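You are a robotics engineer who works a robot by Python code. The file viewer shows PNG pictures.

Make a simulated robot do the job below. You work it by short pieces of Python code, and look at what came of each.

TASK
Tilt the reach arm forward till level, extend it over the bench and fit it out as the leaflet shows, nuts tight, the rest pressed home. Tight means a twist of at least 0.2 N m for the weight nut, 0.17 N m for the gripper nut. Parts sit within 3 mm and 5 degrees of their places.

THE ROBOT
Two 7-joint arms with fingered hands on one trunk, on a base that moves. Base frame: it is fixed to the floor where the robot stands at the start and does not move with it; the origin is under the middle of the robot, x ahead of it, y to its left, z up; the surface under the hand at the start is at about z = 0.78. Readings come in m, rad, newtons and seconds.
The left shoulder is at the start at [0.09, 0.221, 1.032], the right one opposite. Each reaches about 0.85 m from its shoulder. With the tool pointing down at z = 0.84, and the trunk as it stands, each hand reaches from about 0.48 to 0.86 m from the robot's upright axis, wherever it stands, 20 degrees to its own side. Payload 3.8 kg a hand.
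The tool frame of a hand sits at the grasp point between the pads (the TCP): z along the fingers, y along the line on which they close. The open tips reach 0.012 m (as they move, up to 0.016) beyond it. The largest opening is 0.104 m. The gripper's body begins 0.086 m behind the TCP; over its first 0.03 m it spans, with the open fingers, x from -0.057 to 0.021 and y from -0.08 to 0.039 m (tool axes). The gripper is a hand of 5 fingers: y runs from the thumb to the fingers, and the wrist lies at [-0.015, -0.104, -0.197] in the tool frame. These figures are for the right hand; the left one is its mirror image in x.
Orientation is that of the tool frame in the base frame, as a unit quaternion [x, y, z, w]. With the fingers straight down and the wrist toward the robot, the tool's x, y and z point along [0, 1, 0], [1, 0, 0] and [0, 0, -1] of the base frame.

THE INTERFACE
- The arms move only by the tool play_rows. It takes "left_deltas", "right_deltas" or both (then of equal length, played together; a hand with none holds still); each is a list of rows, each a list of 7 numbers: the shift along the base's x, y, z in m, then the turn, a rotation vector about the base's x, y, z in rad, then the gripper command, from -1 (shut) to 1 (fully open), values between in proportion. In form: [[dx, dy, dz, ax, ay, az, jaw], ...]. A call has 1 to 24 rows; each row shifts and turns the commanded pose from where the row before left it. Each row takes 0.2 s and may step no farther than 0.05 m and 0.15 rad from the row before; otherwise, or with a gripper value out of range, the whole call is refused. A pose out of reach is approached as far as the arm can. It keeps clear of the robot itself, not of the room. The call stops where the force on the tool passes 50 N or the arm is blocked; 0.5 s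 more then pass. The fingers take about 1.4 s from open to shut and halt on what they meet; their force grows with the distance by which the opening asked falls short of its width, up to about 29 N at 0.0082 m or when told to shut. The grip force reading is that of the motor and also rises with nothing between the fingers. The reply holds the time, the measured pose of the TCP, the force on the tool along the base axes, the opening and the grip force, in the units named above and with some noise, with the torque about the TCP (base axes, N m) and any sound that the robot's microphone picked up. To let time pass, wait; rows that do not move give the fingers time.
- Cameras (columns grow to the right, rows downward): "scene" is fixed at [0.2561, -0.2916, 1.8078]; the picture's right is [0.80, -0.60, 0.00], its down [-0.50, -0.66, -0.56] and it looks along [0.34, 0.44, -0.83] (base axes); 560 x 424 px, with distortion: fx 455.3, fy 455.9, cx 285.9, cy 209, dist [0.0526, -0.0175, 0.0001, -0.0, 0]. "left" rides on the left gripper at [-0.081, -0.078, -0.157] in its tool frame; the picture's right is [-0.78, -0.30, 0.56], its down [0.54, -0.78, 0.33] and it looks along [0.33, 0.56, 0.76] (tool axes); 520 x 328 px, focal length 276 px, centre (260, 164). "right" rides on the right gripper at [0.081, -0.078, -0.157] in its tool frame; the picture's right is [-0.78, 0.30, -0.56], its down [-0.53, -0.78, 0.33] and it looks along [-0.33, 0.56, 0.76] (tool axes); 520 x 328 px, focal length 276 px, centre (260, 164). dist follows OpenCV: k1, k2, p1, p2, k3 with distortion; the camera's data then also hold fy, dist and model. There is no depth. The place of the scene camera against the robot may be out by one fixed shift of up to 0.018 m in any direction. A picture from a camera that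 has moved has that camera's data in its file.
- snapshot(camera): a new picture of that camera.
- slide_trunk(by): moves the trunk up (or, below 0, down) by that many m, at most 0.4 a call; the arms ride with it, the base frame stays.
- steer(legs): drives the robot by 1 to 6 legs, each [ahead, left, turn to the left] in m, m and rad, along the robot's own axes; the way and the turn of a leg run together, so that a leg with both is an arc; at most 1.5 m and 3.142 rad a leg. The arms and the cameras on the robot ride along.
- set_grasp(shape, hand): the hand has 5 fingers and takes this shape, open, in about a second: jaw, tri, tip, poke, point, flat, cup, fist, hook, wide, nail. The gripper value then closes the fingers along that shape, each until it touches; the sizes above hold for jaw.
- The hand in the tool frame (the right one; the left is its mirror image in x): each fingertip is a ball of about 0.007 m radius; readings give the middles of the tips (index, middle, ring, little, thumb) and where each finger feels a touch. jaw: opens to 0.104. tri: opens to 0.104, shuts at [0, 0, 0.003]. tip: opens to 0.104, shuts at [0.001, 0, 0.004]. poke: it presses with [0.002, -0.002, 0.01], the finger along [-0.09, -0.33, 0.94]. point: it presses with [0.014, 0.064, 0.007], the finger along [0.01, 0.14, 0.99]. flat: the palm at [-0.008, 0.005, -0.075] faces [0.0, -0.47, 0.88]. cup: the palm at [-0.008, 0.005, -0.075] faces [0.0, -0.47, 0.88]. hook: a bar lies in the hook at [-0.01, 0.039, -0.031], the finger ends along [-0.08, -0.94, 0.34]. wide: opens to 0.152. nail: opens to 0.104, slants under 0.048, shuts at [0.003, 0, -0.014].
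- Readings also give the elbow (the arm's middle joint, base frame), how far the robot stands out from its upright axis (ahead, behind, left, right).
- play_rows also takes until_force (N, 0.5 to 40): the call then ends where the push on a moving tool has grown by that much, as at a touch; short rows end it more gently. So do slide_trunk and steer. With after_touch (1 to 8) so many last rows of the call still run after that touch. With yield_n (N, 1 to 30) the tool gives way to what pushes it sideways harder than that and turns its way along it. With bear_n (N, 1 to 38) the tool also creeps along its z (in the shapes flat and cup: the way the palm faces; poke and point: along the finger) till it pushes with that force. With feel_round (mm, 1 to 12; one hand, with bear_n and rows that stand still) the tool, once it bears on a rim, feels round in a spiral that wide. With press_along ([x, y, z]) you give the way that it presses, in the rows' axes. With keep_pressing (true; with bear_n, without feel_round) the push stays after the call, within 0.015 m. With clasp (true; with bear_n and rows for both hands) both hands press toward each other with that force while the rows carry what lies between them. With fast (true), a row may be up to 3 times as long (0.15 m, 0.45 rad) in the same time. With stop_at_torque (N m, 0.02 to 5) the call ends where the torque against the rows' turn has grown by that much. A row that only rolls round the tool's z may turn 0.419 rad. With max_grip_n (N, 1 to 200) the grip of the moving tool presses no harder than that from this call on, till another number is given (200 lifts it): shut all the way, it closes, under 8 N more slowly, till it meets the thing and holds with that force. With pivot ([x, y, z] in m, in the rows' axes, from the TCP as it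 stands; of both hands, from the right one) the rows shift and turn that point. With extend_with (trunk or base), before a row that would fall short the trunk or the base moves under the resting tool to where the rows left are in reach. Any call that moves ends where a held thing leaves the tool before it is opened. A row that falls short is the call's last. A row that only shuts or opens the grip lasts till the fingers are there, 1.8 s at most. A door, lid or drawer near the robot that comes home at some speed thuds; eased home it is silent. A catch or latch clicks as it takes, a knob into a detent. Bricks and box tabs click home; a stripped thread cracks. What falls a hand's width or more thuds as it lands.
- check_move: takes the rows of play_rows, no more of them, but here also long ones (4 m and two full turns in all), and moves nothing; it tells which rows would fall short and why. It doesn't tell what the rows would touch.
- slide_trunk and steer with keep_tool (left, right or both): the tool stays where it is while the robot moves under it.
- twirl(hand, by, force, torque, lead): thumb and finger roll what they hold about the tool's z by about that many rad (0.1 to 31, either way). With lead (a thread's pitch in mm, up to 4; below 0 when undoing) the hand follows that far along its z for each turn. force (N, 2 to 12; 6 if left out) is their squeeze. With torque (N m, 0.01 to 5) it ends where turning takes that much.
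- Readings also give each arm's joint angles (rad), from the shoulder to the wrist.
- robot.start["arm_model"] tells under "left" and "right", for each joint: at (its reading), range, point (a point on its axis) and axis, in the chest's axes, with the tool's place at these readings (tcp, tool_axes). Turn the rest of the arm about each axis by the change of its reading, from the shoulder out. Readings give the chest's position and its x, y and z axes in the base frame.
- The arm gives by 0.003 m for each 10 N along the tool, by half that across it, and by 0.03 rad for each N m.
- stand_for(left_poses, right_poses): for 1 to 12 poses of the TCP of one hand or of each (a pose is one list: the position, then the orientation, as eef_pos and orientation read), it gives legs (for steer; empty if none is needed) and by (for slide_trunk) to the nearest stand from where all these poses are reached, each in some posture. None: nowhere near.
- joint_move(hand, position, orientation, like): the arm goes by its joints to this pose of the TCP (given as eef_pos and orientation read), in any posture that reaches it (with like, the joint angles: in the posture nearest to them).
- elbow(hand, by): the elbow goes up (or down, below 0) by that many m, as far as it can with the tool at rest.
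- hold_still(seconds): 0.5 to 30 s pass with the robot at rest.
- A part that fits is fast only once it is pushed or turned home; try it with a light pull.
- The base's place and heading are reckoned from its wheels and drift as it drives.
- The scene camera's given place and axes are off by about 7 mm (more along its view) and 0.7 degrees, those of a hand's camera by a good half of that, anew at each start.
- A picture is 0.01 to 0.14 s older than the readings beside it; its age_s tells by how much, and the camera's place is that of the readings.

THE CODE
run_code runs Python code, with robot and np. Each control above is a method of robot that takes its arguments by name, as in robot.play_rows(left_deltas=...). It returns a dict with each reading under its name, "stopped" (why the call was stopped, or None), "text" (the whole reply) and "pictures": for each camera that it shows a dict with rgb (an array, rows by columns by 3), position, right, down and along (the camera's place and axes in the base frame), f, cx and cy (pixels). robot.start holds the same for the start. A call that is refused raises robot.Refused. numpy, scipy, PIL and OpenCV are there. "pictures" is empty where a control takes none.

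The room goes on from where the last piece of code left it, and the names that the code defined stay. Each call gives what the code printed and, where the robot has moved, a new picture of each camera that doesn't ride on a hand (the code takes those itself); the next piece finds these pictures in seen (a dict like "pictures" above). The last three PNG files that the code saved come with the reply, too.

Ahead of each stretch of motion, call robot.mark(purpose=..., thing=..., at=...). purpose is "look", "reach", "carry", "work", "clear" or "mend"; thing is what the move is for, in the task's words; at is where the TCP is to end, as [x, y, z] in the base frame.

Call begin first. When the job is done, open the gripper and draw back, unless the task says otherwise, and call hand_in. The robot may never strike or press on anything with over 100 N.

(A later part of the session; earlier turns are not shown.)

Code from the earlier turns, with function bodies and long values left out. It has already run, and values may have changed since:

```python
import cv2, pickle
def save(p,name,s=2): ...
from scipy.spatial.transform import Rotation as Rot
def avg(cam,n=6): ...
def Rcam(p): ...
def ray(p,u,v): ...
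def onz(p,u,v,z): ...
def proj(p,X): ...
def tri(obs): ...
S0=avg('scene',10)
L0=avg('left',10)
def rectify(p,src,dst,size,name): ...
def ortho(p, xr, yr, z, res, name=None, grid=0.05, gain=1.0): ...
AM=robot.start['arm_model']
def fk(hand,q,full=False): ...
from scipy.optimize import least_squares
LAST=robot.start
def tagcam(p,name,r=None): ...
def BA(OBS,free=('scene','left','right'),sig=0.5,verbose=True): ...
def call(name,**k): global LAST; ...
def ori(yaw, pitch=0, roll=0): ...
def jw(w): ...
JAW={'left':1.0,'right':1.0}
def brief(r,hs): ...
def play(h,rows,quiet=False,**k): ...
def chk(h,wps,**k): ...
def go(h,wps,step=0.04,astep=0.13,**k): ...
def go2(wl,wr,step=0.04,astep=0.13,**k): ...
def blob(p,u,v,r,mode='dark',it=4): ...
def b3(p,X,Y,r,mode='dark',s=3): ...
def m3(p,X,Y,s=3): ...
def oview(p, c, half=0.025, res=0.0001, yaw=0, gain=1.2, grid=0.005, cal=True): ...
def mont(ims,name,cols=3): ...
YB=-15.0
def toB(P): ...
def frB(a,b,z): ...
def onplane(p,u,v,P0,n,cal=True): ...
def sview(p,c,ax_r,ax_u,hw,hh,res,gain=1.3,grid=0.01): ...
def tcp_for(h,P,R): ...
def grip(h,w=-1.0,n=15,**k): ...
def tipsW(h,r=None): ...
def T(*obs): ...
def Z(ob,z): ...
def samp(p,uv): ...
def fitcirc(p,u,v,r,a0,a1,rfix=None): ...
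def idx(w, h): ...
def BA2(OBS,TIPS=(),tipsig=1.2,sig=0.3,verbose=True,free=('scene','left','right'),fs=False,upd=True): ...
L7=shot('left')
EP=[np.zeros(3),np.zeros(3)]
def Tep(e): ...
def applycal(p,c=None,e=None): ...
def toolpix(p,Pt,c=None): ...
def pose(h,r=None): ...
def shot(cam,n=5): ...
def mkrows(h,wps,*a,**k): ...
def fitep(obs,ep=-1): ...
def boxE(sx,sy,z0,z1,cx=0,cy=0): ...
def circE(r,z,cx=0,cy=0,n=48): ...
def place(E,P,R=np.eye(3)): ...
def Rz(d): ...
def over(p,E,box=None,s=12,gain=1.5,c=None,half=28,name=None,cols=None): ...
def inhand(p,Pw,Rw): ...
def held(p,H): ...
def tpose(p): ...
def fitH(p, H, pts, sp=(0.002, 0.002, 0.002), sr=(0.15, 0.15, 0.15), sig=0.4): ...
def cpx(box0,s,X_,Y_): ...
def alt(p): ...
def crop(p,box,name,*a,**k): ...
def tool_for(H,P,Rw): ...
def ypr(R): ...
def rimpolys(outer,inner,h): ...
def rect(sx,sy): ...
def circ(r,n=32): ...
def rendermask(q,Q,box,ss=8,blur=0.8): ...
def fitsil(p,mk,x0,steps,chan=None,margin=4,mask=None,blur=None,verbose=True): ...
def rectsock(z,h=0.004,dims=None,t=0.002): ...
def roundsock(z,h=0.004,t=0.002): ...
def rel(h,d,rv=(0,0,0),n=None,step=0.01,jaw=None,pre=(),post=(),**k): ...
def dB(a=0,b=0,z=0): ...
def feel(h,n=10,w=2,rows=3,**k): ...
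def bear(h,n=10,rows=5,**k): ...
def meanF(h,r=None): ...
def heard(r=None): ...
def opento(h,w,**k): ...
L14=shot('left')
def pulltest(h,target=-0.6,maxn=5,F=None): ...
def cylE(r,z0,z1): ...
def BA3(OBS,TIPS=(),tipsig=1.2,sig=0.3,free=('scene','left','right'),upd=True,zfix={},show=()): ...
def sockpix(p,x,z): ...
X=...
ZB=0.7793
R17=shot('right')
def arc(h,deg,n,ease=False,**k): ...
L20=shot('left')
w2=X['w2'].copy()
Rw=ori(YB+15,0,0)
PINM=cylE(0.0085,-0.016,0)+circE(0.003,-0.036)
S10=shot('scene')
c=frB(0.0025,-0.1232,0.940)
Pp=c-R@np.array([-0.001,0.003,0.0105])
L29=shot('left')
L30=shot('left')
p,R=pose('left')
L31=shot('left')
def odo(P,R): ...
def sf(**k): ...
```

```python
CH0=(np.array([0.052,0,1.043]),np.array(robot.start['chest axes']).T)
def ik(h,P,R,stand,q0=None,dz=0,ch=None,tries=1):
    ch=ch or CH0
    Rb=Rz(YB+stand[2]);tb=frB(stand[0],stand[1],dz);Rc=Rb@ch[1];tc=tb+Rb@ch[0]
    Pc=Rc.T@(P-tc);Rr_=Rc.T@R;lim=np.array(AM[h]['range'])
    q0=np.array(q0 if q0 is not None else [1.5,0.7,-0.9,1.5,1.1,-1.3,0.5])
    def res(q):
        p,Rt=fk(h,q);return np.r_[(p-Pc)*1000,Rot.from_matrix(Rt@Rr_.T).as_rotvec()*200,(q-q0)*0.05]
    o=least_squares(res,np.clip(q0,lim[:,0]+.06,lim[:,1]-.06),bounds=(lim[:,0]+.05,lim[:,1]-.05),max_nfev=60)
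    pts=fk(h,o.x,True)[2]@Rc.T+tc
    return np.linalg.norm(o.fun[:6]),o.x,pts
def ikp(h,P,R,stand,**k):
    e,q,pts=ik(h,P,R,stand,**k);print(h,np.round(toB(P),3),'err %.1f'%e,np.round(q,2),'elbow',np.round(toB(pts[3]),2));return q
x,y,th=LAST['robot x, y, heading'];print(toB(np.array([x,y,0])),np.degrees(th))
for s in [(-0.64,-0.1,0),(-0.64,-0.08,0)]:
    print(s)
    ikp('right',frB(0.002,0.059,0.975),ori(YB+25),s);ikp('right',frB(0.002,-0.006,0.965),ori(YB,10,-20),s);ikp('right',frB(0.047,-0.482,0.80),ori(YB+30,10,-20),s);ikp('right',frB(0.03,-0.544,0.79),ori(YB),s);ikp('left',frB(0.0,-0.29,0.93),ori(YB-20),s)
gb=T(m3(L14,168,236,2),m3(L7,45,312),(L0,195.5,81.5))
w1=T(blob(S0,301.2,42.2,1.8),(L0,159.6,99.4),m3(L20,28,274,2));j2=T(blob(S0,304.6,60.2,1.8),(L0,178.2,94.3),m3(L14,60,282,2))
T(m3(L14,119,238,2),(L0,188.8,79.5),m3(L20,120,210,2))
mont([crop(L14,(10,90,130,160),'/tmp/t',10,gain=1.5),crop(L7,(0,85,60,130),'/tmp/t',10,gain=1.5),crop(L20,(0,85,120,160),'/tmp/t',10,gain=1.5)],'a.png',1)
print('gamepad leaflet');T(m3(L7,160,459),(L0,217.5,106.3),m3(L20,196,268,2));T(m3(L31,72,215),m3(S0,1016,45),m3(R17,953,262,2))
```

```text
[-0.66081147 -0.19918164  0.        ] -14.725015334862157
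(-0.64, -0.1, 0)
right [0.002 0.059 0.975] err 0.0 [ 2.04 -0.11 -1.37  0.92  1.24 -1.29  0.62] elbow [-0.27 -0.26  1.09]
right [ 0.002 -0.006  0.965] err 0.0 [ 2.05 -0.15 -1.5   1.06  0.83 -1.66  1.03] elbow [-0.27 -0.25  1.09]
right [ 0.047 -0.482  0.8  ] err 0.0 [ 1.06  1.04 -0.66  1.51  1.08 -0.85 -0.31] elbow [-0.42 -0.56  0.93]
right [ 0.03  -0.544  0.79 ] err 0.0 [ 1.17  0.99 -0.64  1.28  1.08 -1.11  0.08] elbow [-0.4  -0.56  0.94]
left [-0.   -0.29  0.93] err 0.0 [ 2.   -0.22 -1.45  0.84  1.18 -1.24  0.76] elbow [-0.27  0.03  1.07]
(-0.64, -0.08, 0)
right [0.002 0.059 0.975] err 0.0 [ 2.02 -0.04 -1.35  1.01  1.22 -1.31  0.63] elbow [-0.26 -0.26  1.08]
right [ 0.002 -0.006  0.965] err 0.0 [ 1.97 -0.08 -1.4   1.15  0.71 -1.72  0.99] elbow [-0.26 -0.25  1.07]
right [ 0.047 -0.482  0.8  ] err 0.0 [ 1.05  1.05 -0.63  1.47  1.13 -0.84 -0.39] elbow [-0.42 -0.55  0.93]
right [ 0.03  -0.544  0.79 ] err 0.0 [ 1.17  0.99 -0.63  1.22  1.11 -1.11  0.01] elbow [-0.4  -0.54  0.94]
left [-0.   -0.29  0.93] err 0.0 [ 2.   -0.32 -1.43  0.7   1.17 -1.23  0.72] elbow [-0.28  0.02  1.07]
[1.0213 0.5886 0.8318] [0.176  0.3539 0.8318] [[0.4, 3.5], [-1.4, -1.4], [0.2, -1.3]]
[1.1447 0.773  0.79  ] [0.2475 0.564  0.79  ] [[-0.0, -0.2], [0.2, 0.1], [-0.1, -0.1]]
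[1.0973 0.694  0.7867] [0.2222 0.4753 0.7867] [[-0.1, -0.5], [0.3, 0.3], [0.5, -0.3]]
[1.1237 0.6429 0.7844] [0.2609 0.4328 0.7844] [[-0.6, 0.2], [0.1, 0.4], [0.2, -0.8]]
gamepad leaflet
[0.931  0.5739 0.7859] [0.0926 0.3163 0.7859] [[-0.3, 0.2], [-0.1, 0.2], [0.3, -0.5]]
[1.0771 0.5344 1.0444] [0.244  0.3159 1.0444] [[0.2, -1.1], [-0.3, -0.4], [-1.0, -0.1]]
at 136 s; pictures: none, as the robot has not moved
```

View /workdir/runs/start0/a.png

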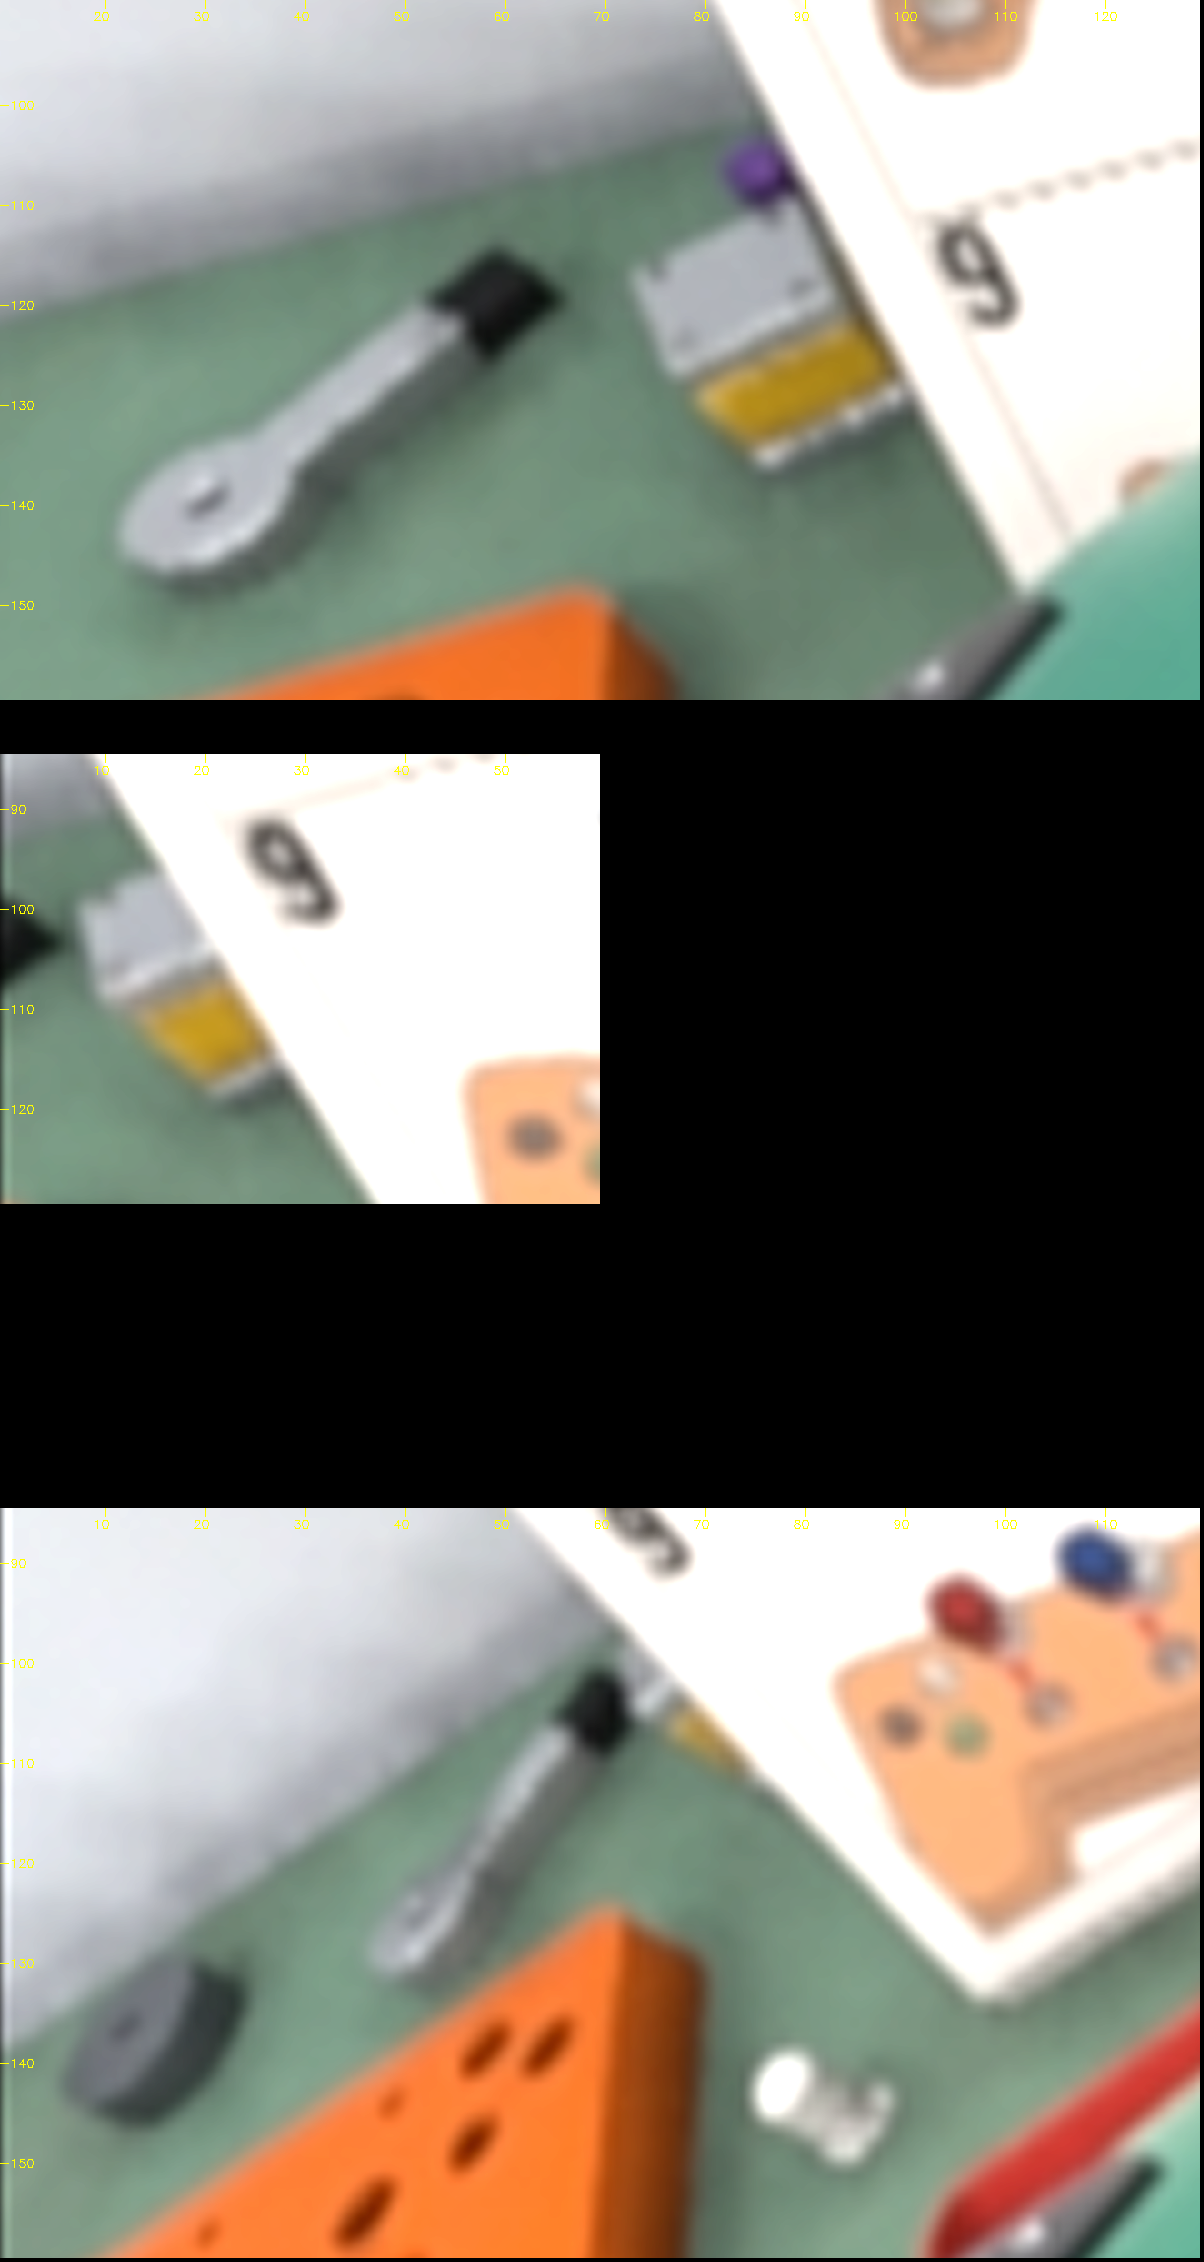

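```python
R26=shot('right')
o=blob(R26,*proj(applycal(R26),w2),7);c=Z(o,ZB+0.012);print(toB(c),toB(w2))
c=(c+w2)/2
Pw=tcp_for('right',[c[0],c[1],ZB+0.008],Rw)+Rw@np.array([0.0005,0.001,0])
robot.mark(purpose='reach',thing='counterweight',at=Pw.tolist())
go('right',[(Pw,Rw,jw(0.056))],step=0.015)
R27=shot('right',3);o=blob(R27,*proj(applycal(R27),np.r_[c[:2],ZB+0.012]),8);c2=Z(o,ZB+0.012);print(inhand(R27,c2,np.eye(3))[0])
if np.linalg.norm(c2[:2]-c[:2])<0.003: grip('right',n=14)
R28=shot('right');WT=cylE(0.020,-0.012,0)+circE(0.0035,0)
mont([over(p,place(WT,c2),s=8,half=48) for p in (R27,R28)],'a.png')
```

```text
[-0.05335185 -0.51334234  0.7913    ] [-0.05204051 -0.51431632  0.7913518 ]
right p [ 0.5768 -0.1919  0.791 ] F [0.2, 0.6, 2.8] T [0.06, 0.02, 0.02] w 0.0555 gf 0.0 q [1.417, 1.216, -1.171, 1.742, 1.248, -0.951, 0.286]
stopped: None | time_s: 137.3 | right_touch: [[0.002, 0.0375, 0.0119], -, -, -, [0.004, -0.0402, 0.0115]] | right joints allow a turn about the tool's z of: [3.142, -1.92]
[ 0.00157992 -0.00175594  0.00121175]
right p [ 0.5771 -0.1918  0.7913] F [1.1, -0.6, 3.6] T [0.03, -0.05, 0.0] w 0.0412 gf 0.1 q [1.417, 1.216, -1.171, 1.742, 1.246, -0.949, 0.288]
stopped: None | time_s: 138.2 | left_mean force: [0.05, -0.23, 0.25] | right_mean force: [0.29, -0.03, 3.14] | right_touch: [[0.0036, 0.0301, 0.0122], -, -, -, [0.0034, -0.0287, 0.0095]] | right joints allow a turn about the tool's z of: [3.142, -1.92]
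at 138 s; pictures: scene, a.png
```

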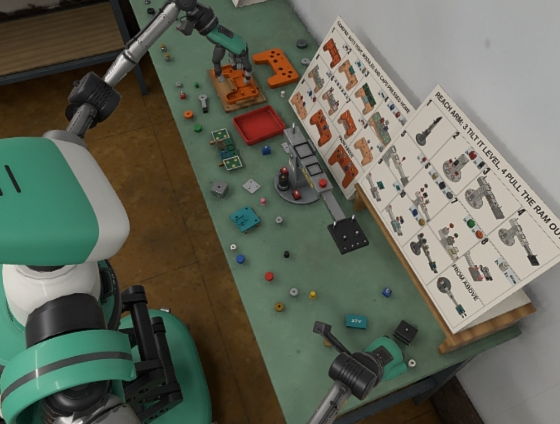

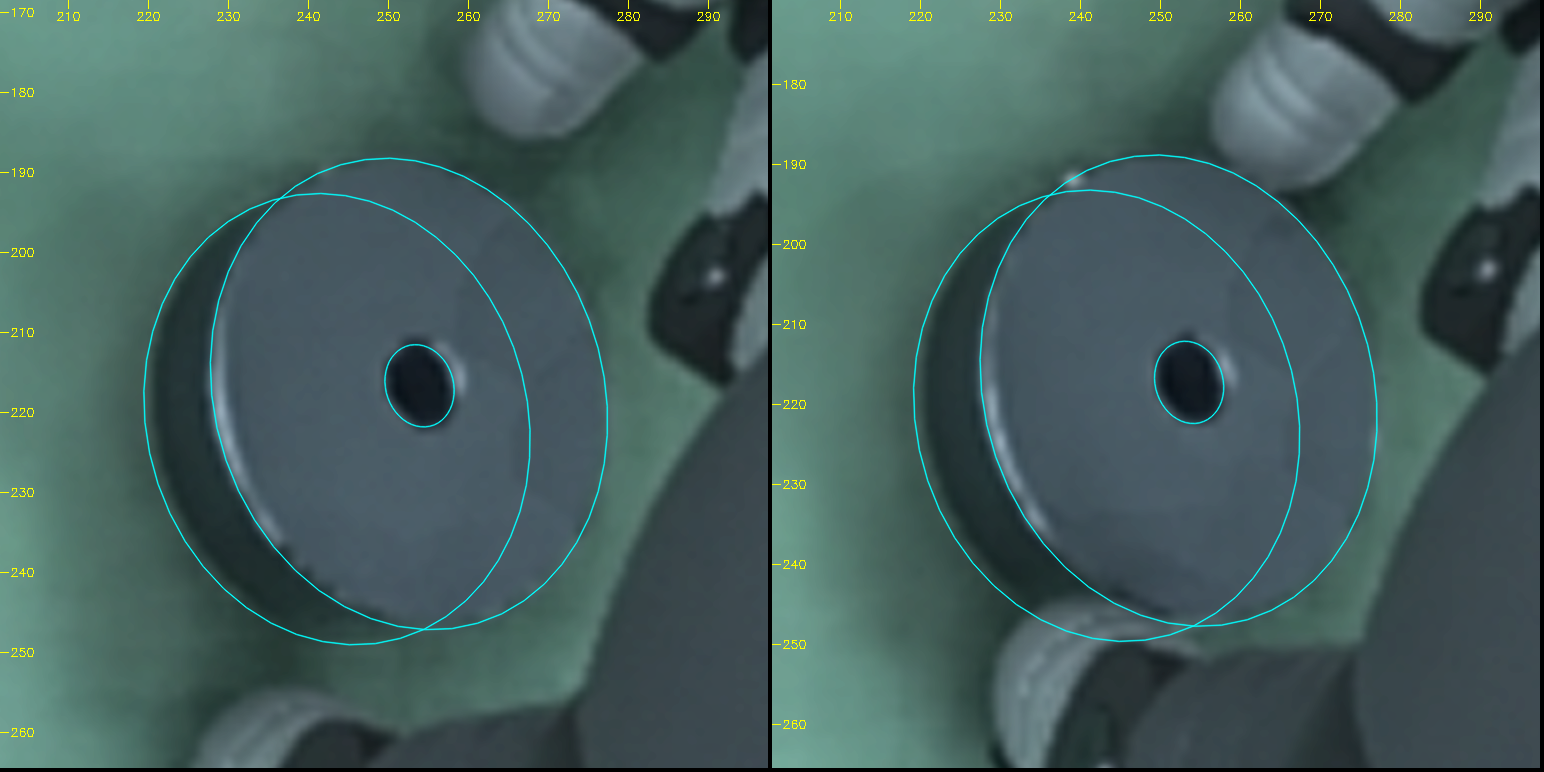

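```python
play('right',[[0,0,0.0015,0,0,0,-1]]+[[0,0,0,0,0,0,-1]]*4,max_grip_n=14)
R28=shot('right');print(LAST['right_fingertips'])
over(R28,place(WT,c2),s=8,half=48,name='a.png');
```

```text
right p [ 0.5764 -0.1916  0.7914] F [-0.3, -0.2, 0.3] T [0.04, -0.03, 0.01] w 0.0327 gf 5.6 q [1.417, 1.216, -1.169, 1.745, 1.248, -0.955, 0.288]
stopped: None | time_s: 139.7 | left_mean force: [-0.04, -0.13, -0.04] | right_mean force: [0.31, -0.11, 0.54] | right_touch: [[0.0014, 0.0181, 0.0053], -, -, -, [0.0011, -0.0225, 0.0027]] | right joints allow a turn about the tool's z of: [3.142, -1.92]
[[0.0003, 0.0221, 0.0037], [-0.0088, -0.0031, -0.0569], [-0.0248, -0.006, -0.0628], [-0.0362, -0.0067, -0.0691], [0.0003, -0.0271, 0.0031]]
at 140 s; pictures: scene, a.png
```

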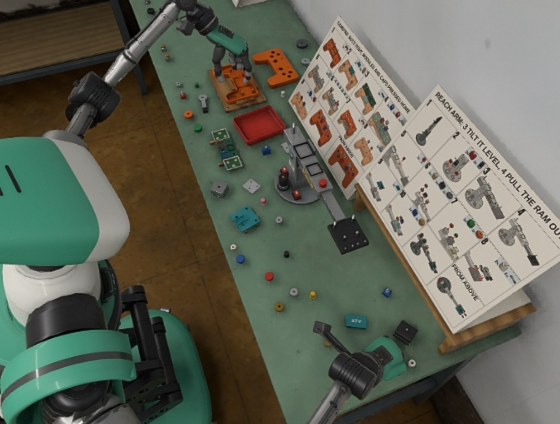

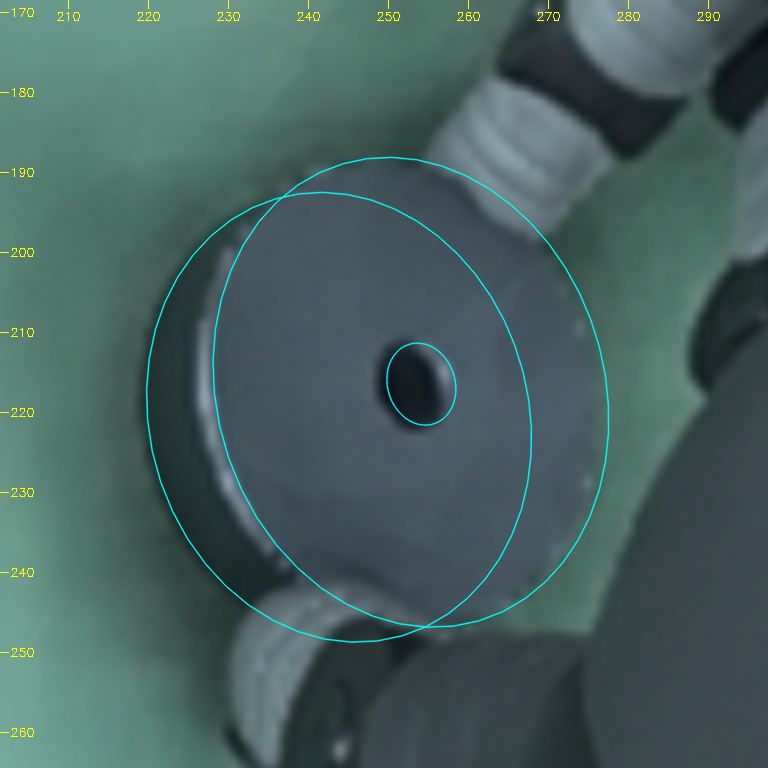

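```python
robot.mark(purpose='carry',thing='counterweight to the stud on the arm\'s tail',at=frB(0.002,0.059,0.937).tolist())
HW=inhand(R28,Z(blob(R28,252.5,216.5,8),ZB+0.012),np.eye(3))
play('right',[[0,0,z,0,0,0,-1] for z in (0.004,0.008,0.012,0.016)])
R29=shot('right');print(LAST['right_fingertips'])
over(R29,place(WT,*held(R29,HW)),s=10,half=42,name='a.png');
```

```text
right p [ 0.5781 -0.1929  0.8315] F [0.4, 0.9, -0.9] T [-0.02, 0.0, -0.01] w 0.0315 gf 13.7 q [1.471, 1.213, -1.124, 1.749, 1.286, -1.047, 0.274]
stopped: None | time_s: 141.0 | right_touch: [[0.0003, 0.0179, 0.0038], -, -, -, [0.0005, -0.0213, 0.0027]] | right joints allow a turn about the tool's z of: [2.967, -1.92]
[[0.0003, 0.0221, 0.0037], [-0.0091, -0.0016, -0.0591], [-0.0244, -0.0038, -0.0662], [-0.0372, -0.0058, -0.0696], [0.0, -0.026, 0.0025]]
at 141 s; pictures: scene, a.png
```

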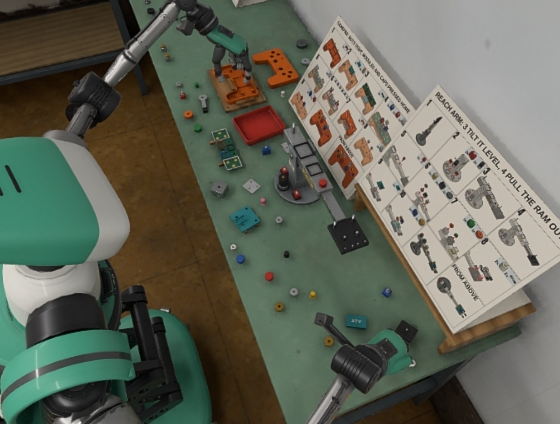

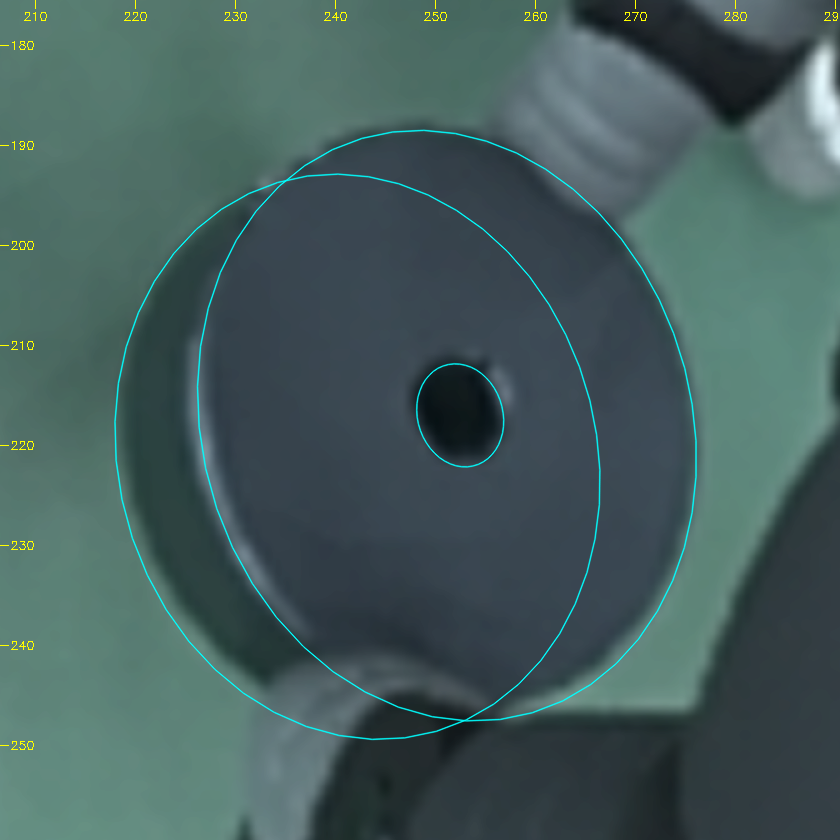

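```python
p,R=pose('right');Rw2=ori(YB+25,0,0)
go('right',[(p+dB(-0.04,0.06,0.08),),(frB(-0.10,-0.20,0.985),Rw2)],step=0.04)
def drive(legs,**k):
    r=call('steer',legs=legs,**k);EP.append(EP[-1].copy());brief(r,['left','right']);x,y,th=r['robot x, y, heading'];print('base',np.round(toB(np.array([x,y,0]))[:2],3),np.degrees(th)-YB);return r
drive([[0.02,0.11,-0.005]])
Pt,Rt=tool_for(HW,frB(-0.006,0.022,0.9635+0.012+0.008),Rz(10))
w=[(Pt+dB(-0.03,-0.04,0.004),Rt),(Pt,)]
r=chk('right',w+[(Pt+dB(0.008,0.037,0),),(Pt+dB(0.008,0.037,-0.047),)])
if 'every row' in r['text']:
    go('right',w,step=0.035)
R30=shot('right');L32=shot('left');S11=shot('scene');save(R30,'a.png',3);save(L32,'b.png',3)
```

```text
right p [0.6104 0.1264 0.9855] F [-0.3, 0.1, -1.1] T [0.0, 0.0, 0.01] w 0.0314 gf 14.2 q [1.887, 0.49, -1.161, 1.751, 1.21, -1.531, 0.764]
stopped: None | time_s: 143.7 | right_touch: [[0.0003, 0.0178, 0.0039], -, -, -, [0.0013, -0.0208, 0.0032]] | right joints allow a turn about the tool's z of: [2.269, -2.094]
left p [0.7844 0.6521 0.9815] F [-0.2, 0.3, 1.3] T [0.01, 0.0, -0.03] w 0.0486 gf 0.0 q [1.473, 1.155, -0.534, 1.253, 1.6, -1.641, -0.344]
right p [0.6565 0.2204 0.9854] F [0.1, -0.4, -1.1] T [0.05, -0.03, 0.0] w 0.0322 gf 14.1 q [1.883, 0.492, -1.161, 1.752, 1.208, -1.529, 0.763]
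stopped: None | time_s: 145.0 | right_touch: [[-0.0004, 0.018, 0.0036], -, -, -, [0.0001, -0.021, 0.0025]]
base [-0.638 -0.09 ] -0.41256468901914545
right 7 rows: every row is in reach
right fingertips at the last pose, as now bent (base frame): [[0.803, 0.355, 0.934], [0.78, 0.343, 0.997], [0.781, 0.327, 1.004], [0.781, 0.315, 1.008], [0.755, 0.348, 0.935]]
right p [0.763  0.3164 0.9856] F [-0.1, -1.0, -1.0] T [-0.01, -0.02, 0.01] w 0.0322 gf 14.8 q [1.955, 0.017, -1.218, 1.105, 1.114, -1.403, 0.606]
stopped: None | time_s: 146.7 | right_touch: [[-0.0005, 0.0174, 0.0035], -, -, -, [-0.0004, -0.0212, 0.0026]] | right joints allow a turn about the tool's z of: [1.047, -1.047]
at 147 s; pictures: scene, a.png, b.png
```

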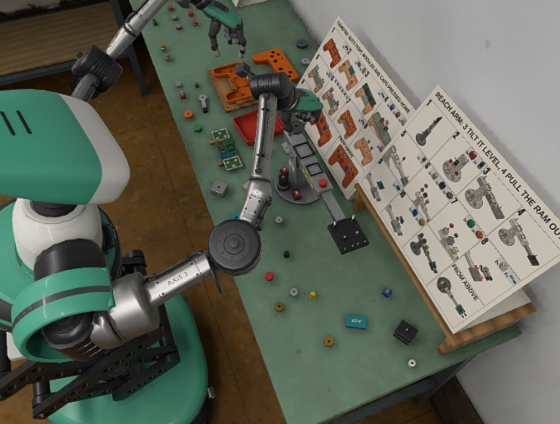

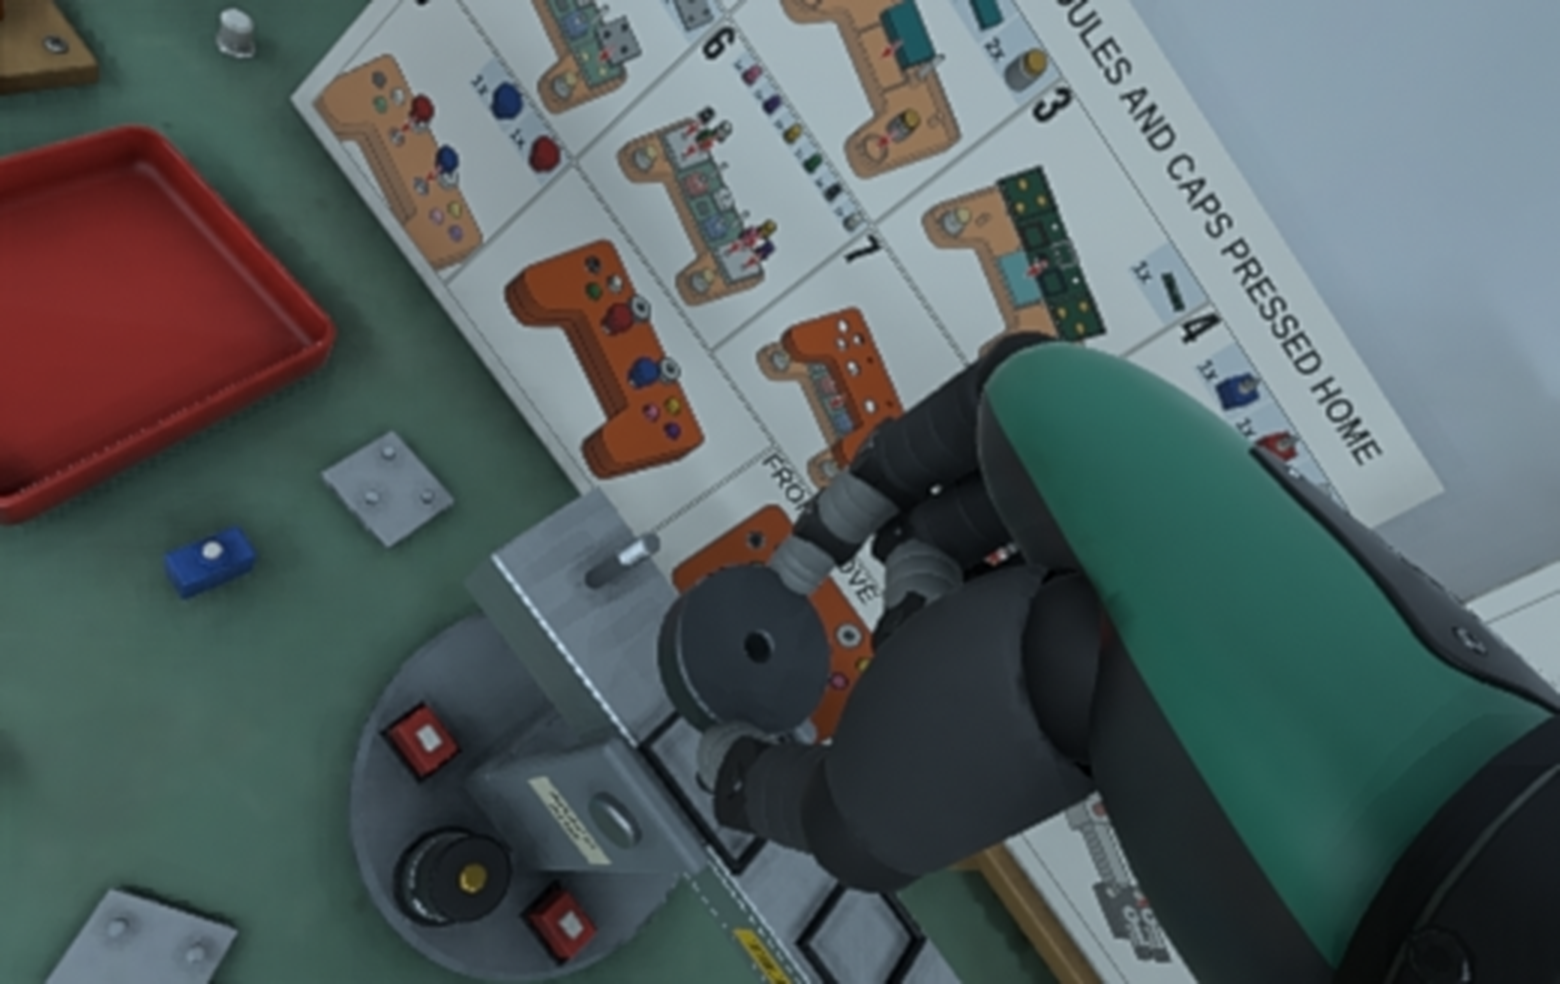

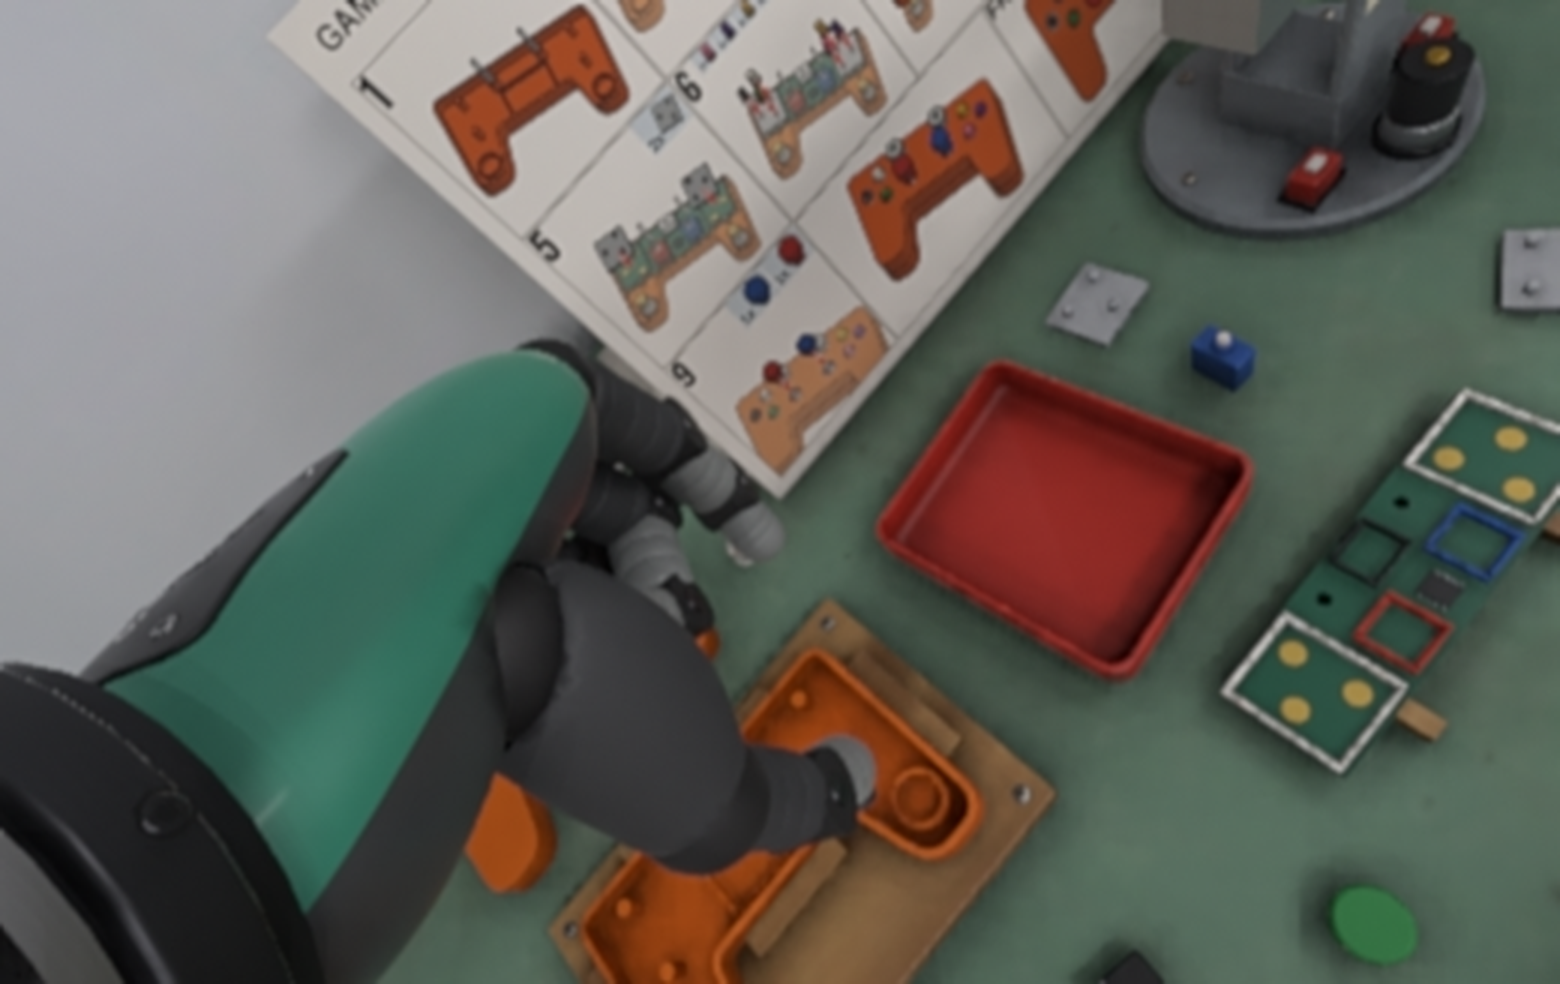

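```python
X['swR']=X['swL']+dB(0,-0.088,0);X['mcap']=np.r_[X['sockM'][:2],0.8355]
fitep([(X['swL'],b3(R30,429,738,7,'white')),(X['swR'],b3(R30,571,924,7,'white')),(X['mcap'],b3(R30,473,877,8,'yellow')),(X['servo'],b3(R30,212,549,6,'white')),
 (X['swL'],b3(L32,1319,162,6,'white')),(X['mcap'],b3(L32,1437,55,7,'yellow')),(X['servo'],b3(L32,1223,338,5,'white')),(X['screwL'],m3(L32,1189,178))])
mont([crop(R30,(180,165,240,210),'/tmp/t',14,gain=1.5),crop(L31,(315,5,360,50),'/tmp/t',14,gain=1.5),crop(S10,(280,115,305,140),'/tmp/t',20,gain=1.5),over(R30,place(WT,*held(R30,HW)),s=8,half=40)],'a.png',2)
```

```text
drift [-0.0005 -0.0028  0.0002] [[-0.6, 0.2], [-0.4, 0.3], [0.6, -0.6], [-0.0, 0.6], [-0.0, 0.2], [-1.1, -0.3], [-0.5, 0.6], [0.9, -0.9]]
at 147 s; pictures: a.png
```

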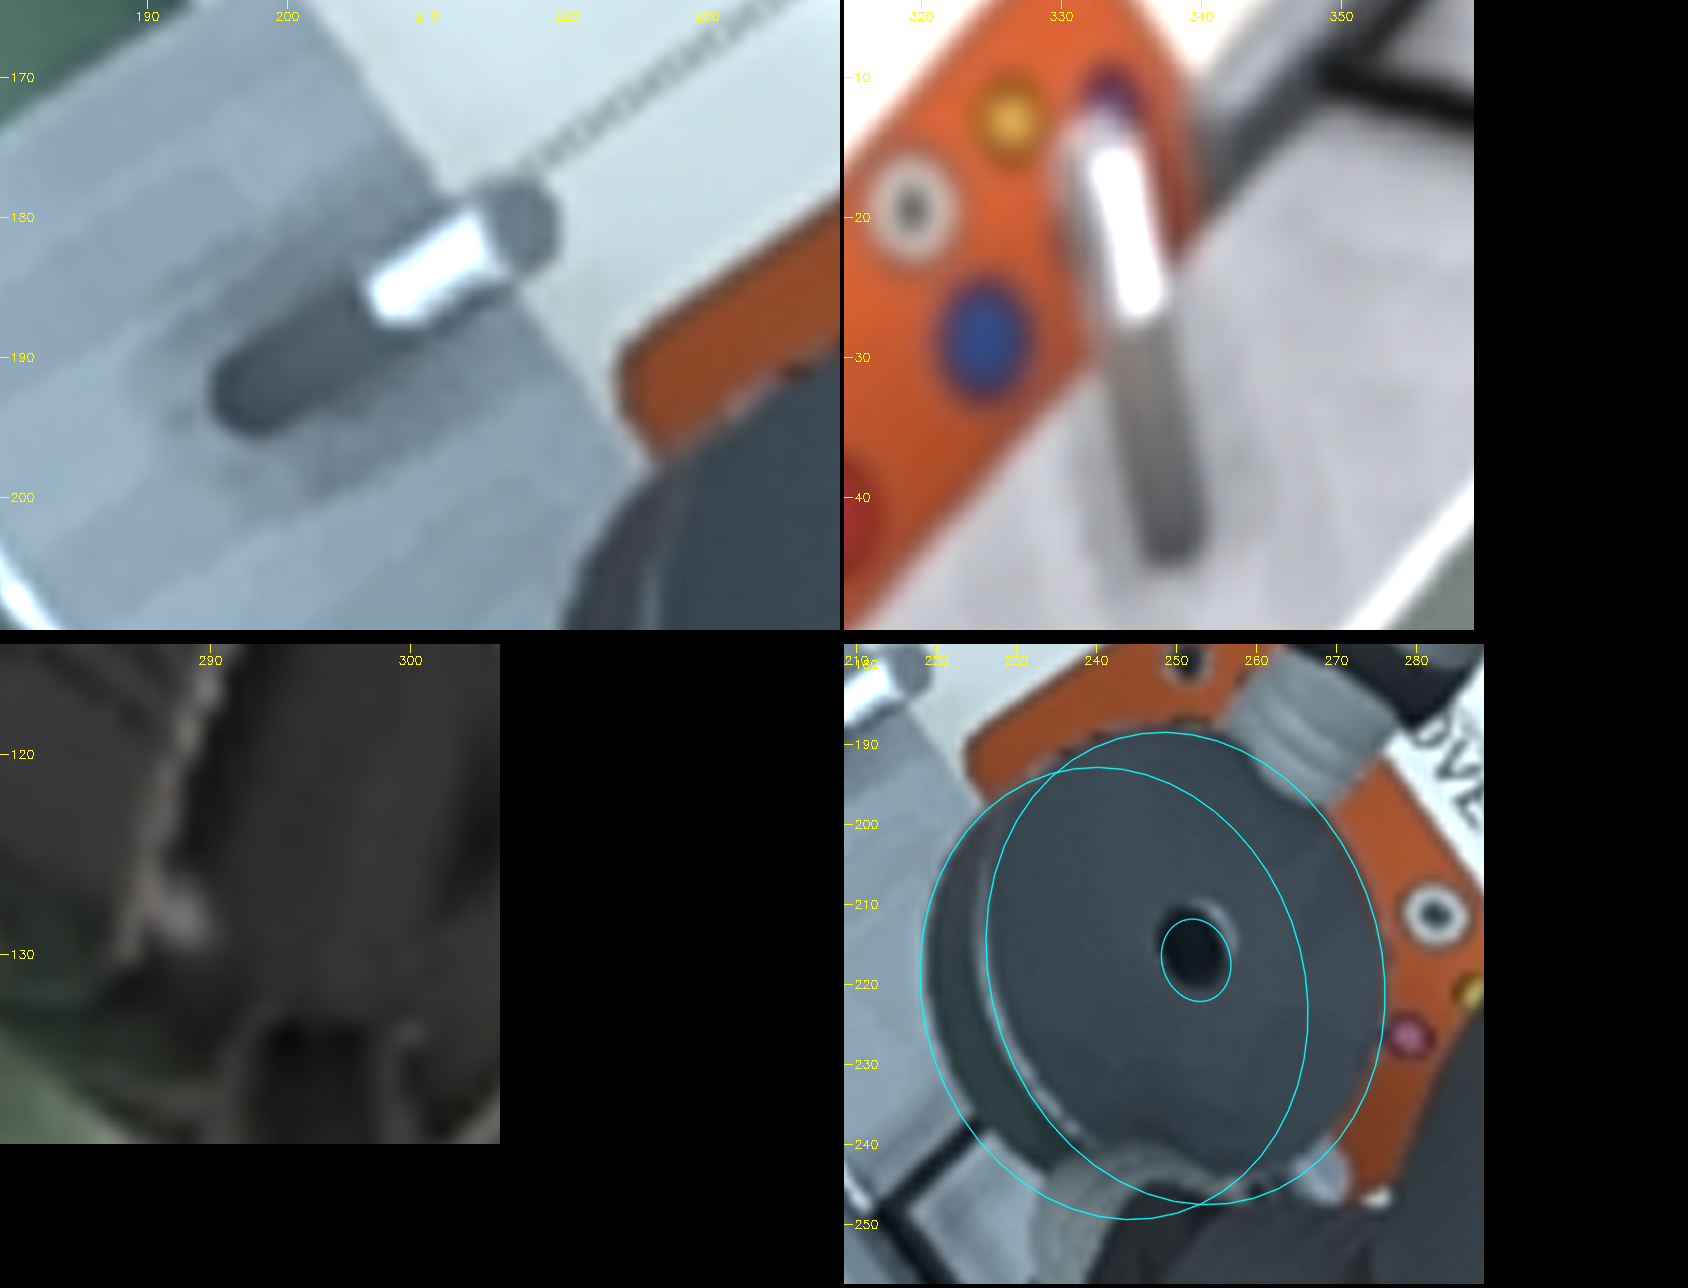

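```python
sb=T((R30,197.8,191.8),(L31,337.8,42.5));stp=T((R30,216.2,181.0),(L31,332.7,14.5))
for z in (0.923,0.924,0.925): print(z,np.round(toB(Z((R30,197.8,191.8),z)),4),np.round(toB(Z((R30,216.2,181.0),z+0.038)),4))
HW=fitH(R30,HW,[((0,0,0),252.4,215.2)],sp=(.002,.002,.0002),sr=(.001,.001,.001))
print(toB(held(R30,HW)[0]),toB(pose('right')[0]),toB(tpose(R30)[0]))
```

```text
[0.7787 0.3487 0.9249] [0.0038 0.0594 0.9249] [[-0.1, 0.2], [-0.2, -0.0]]
[0.778  0.3481 0.9608] [0.0033 0.0586 0.9608] [[-0.1, 0.1], [-0.1, -0.0]]
0.923 [0.005  0.0594 0.923 ] [0.0032 0.0586 0.961 ]
0.924 [0.0045 0.0594 0.924 ] [0.0026 0.0587 0.962 ]
0.925 [0.004  0.0595 0.925 ] [0.002  0.0587 0.963 ]
dH mm [1.1 0.6 0. ] deg [0. 0. 0.] res [-0.  0.]
[-0.00364793  0.02595313  0.98442551] [-0.00339054  0.02400149  0.9856    ] [-0.00127747  0.02387133  0.98600933]
at 147 s; pictures: none, as the robot has not moved
```

```python
def shift(pA,pB,c,half=0.008,rng=0.005,res=0.0002):
    A=oview(pA,c,half,res,YB,1,0).astype(np.float32);B=oview(pB,c,half+rng,res,YB,1,0).astype(np.float32)
    M=cv2.matchTemplate(B,A,cv2.TM_CCOEFF_NORMED);i,j=np.unravel_index(M.argmax(),M.shape);n=(M.shape[0]-1)/2
    di=dj=0
    if 0<i<M.shape[0]-1: di=0.5*(M[i-1,j]-M[i+1,j])/(M[i-1,j]-2*M[i,j]+M[i+1,j])
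    if 0<j<M.shape[1]-1: dj=0.5*(M[i,j-1]-M[i,j+1])/(M[i,j-1]-2*M[i,j]+M[i,j+1])
    s=np.array([-(i+di-n)*res,-(j+dj-n)*res]);print('  shift',np.round(s*1e3,2),'q %.2f'%M.max());return s
rel('right',dB(0.0069,0.0329,-0.008),n=4)
R31=shot('right')
for c in [X['swL'],X['mcap'],X['servo'],frB(-0.017,0.082,0.925),X['swR']]: shift(R30,R31,c)
print(toB(held(R31,HW)[0]))
over(R31,place(WT,*held(R31,HW))+place(cylE(0.003,0,0.036),frB(0.0035,0.059,0.925)),box=(170,160,300,270),s=9,name='a.png');
```

```text
right p [0.7794 0.346  0.977 ] F [0.2, 0.1, -0.7] T [0.01, 0.02, 0.0] w 0.0321 gf 14.3 q [2.016, -0.091, -1.332, 0.941, 1.201, -1.307, 0.602]
stopped: None | time_s: 148.1 | right_touch: [[-0.0003, 0.0174, 0.0031], -, -, -, [0.0005, -0.0207, 0.003]] | right joints allow a turn about the tool's z of: [0.698, -0.873]
  shift [-0.05  1.8 ] q 0.99
  shift [0.85 2.59] q 0.73
  shift [-0.03  1.58] q 0.98
  shift [-0.21  1.84] q 0.96
  shift [ 2.7 -4.9] q 0.00
[0.00299004 0.06015986 0.97614724]
at 148 s; pictures: scene, a.png
```

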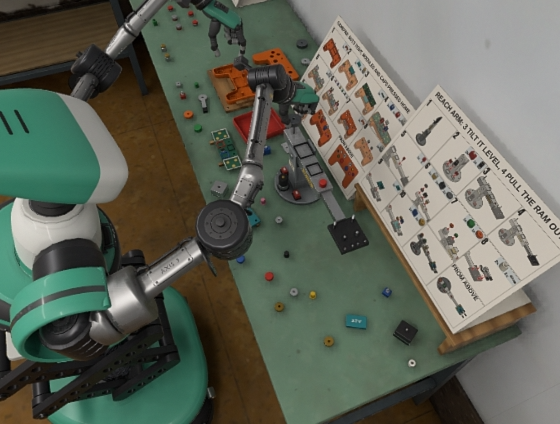

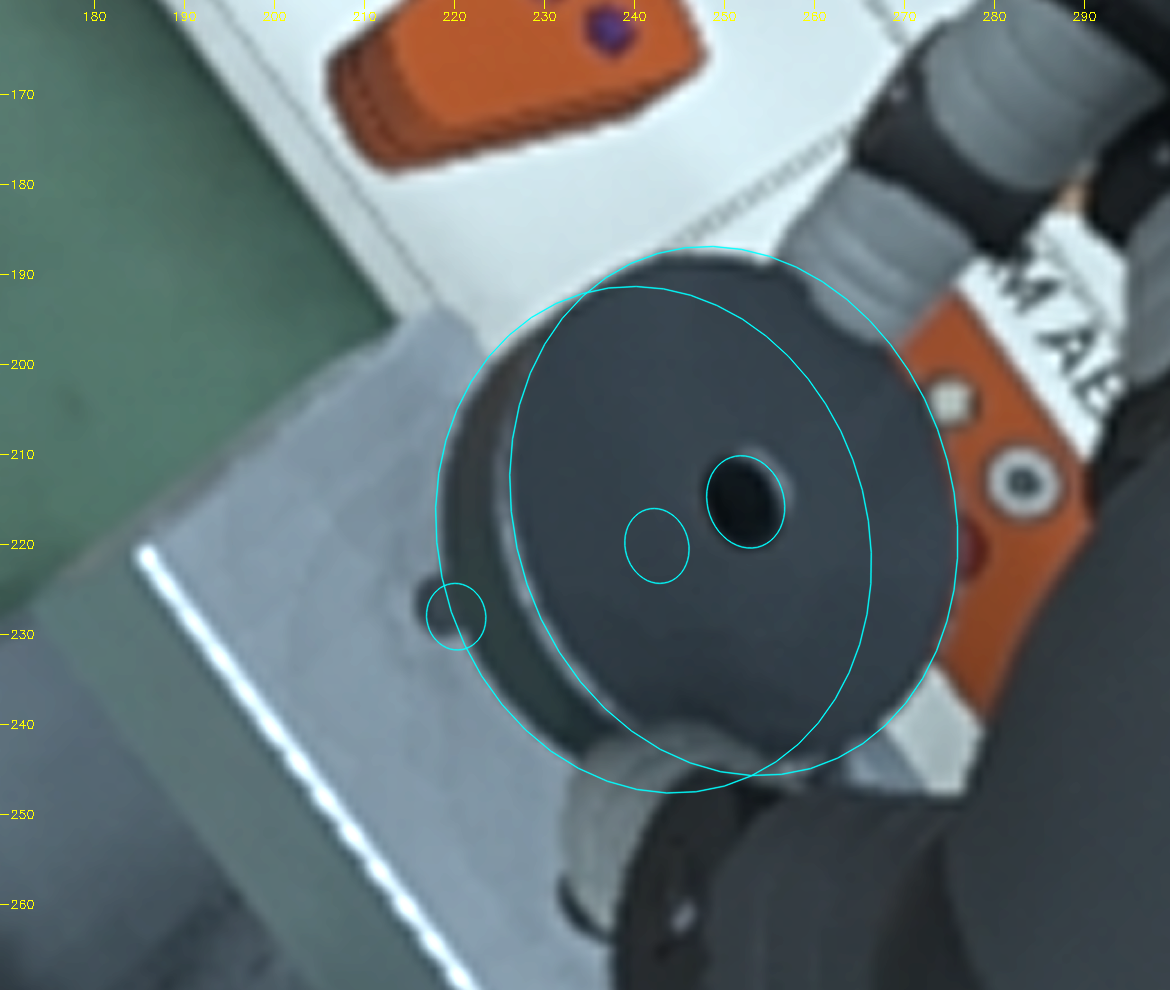

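```python
j=JAW['right'];d=dB(0.0003,0.0005,0)
rows=[[d[0],d[1],-0.001,0,0,0,j]]+[[0,0,-0.002,0,0,0,j]]*3+[[0,0,-0.005,0,0,0,j]]*7
r=play('right',rows,until_force=3)
R32=shot('right');print(toB(held(R32,HW)[0]))
over(R32,place(WT,*held(R32,HW))+place(cylE(0.003,0,0.036),frB(0.0035,0.059,0.925)),box=(190,160,310,270),s=9,name='a.png');
```

```text
right p [0.7789 0.3459 0.9378] F [1.0, 0.5, 0.9] T [0.02, -0.01, 0.0] w 0.0315 gf 13.2 q [2.04, -0.047, -1.504, 1.014, 1.295, -1.196, 0.679]
stopped: stopped in row 11 (right hand): the force on the tool changed by as much as was asked; the commanded pose now lies on the row's line, as far along as the tool got | time_s: 151.4 | right_touch: [[-0.0001, 0.0177, 0.0041], -, -, -, [-0.0001, -0.0211, 0.0014]] | right joints allow a turn about the tool's z of: [0.698, -0.873] | stopped in row 11 (right hand): the force on the tool changed by as much as was asked; the commanded pose now lies on the row's line, as far along as the tool got
[0.00224796 0.05941795 0.93631439]
at 151 s; pictures: scene, a.png
```

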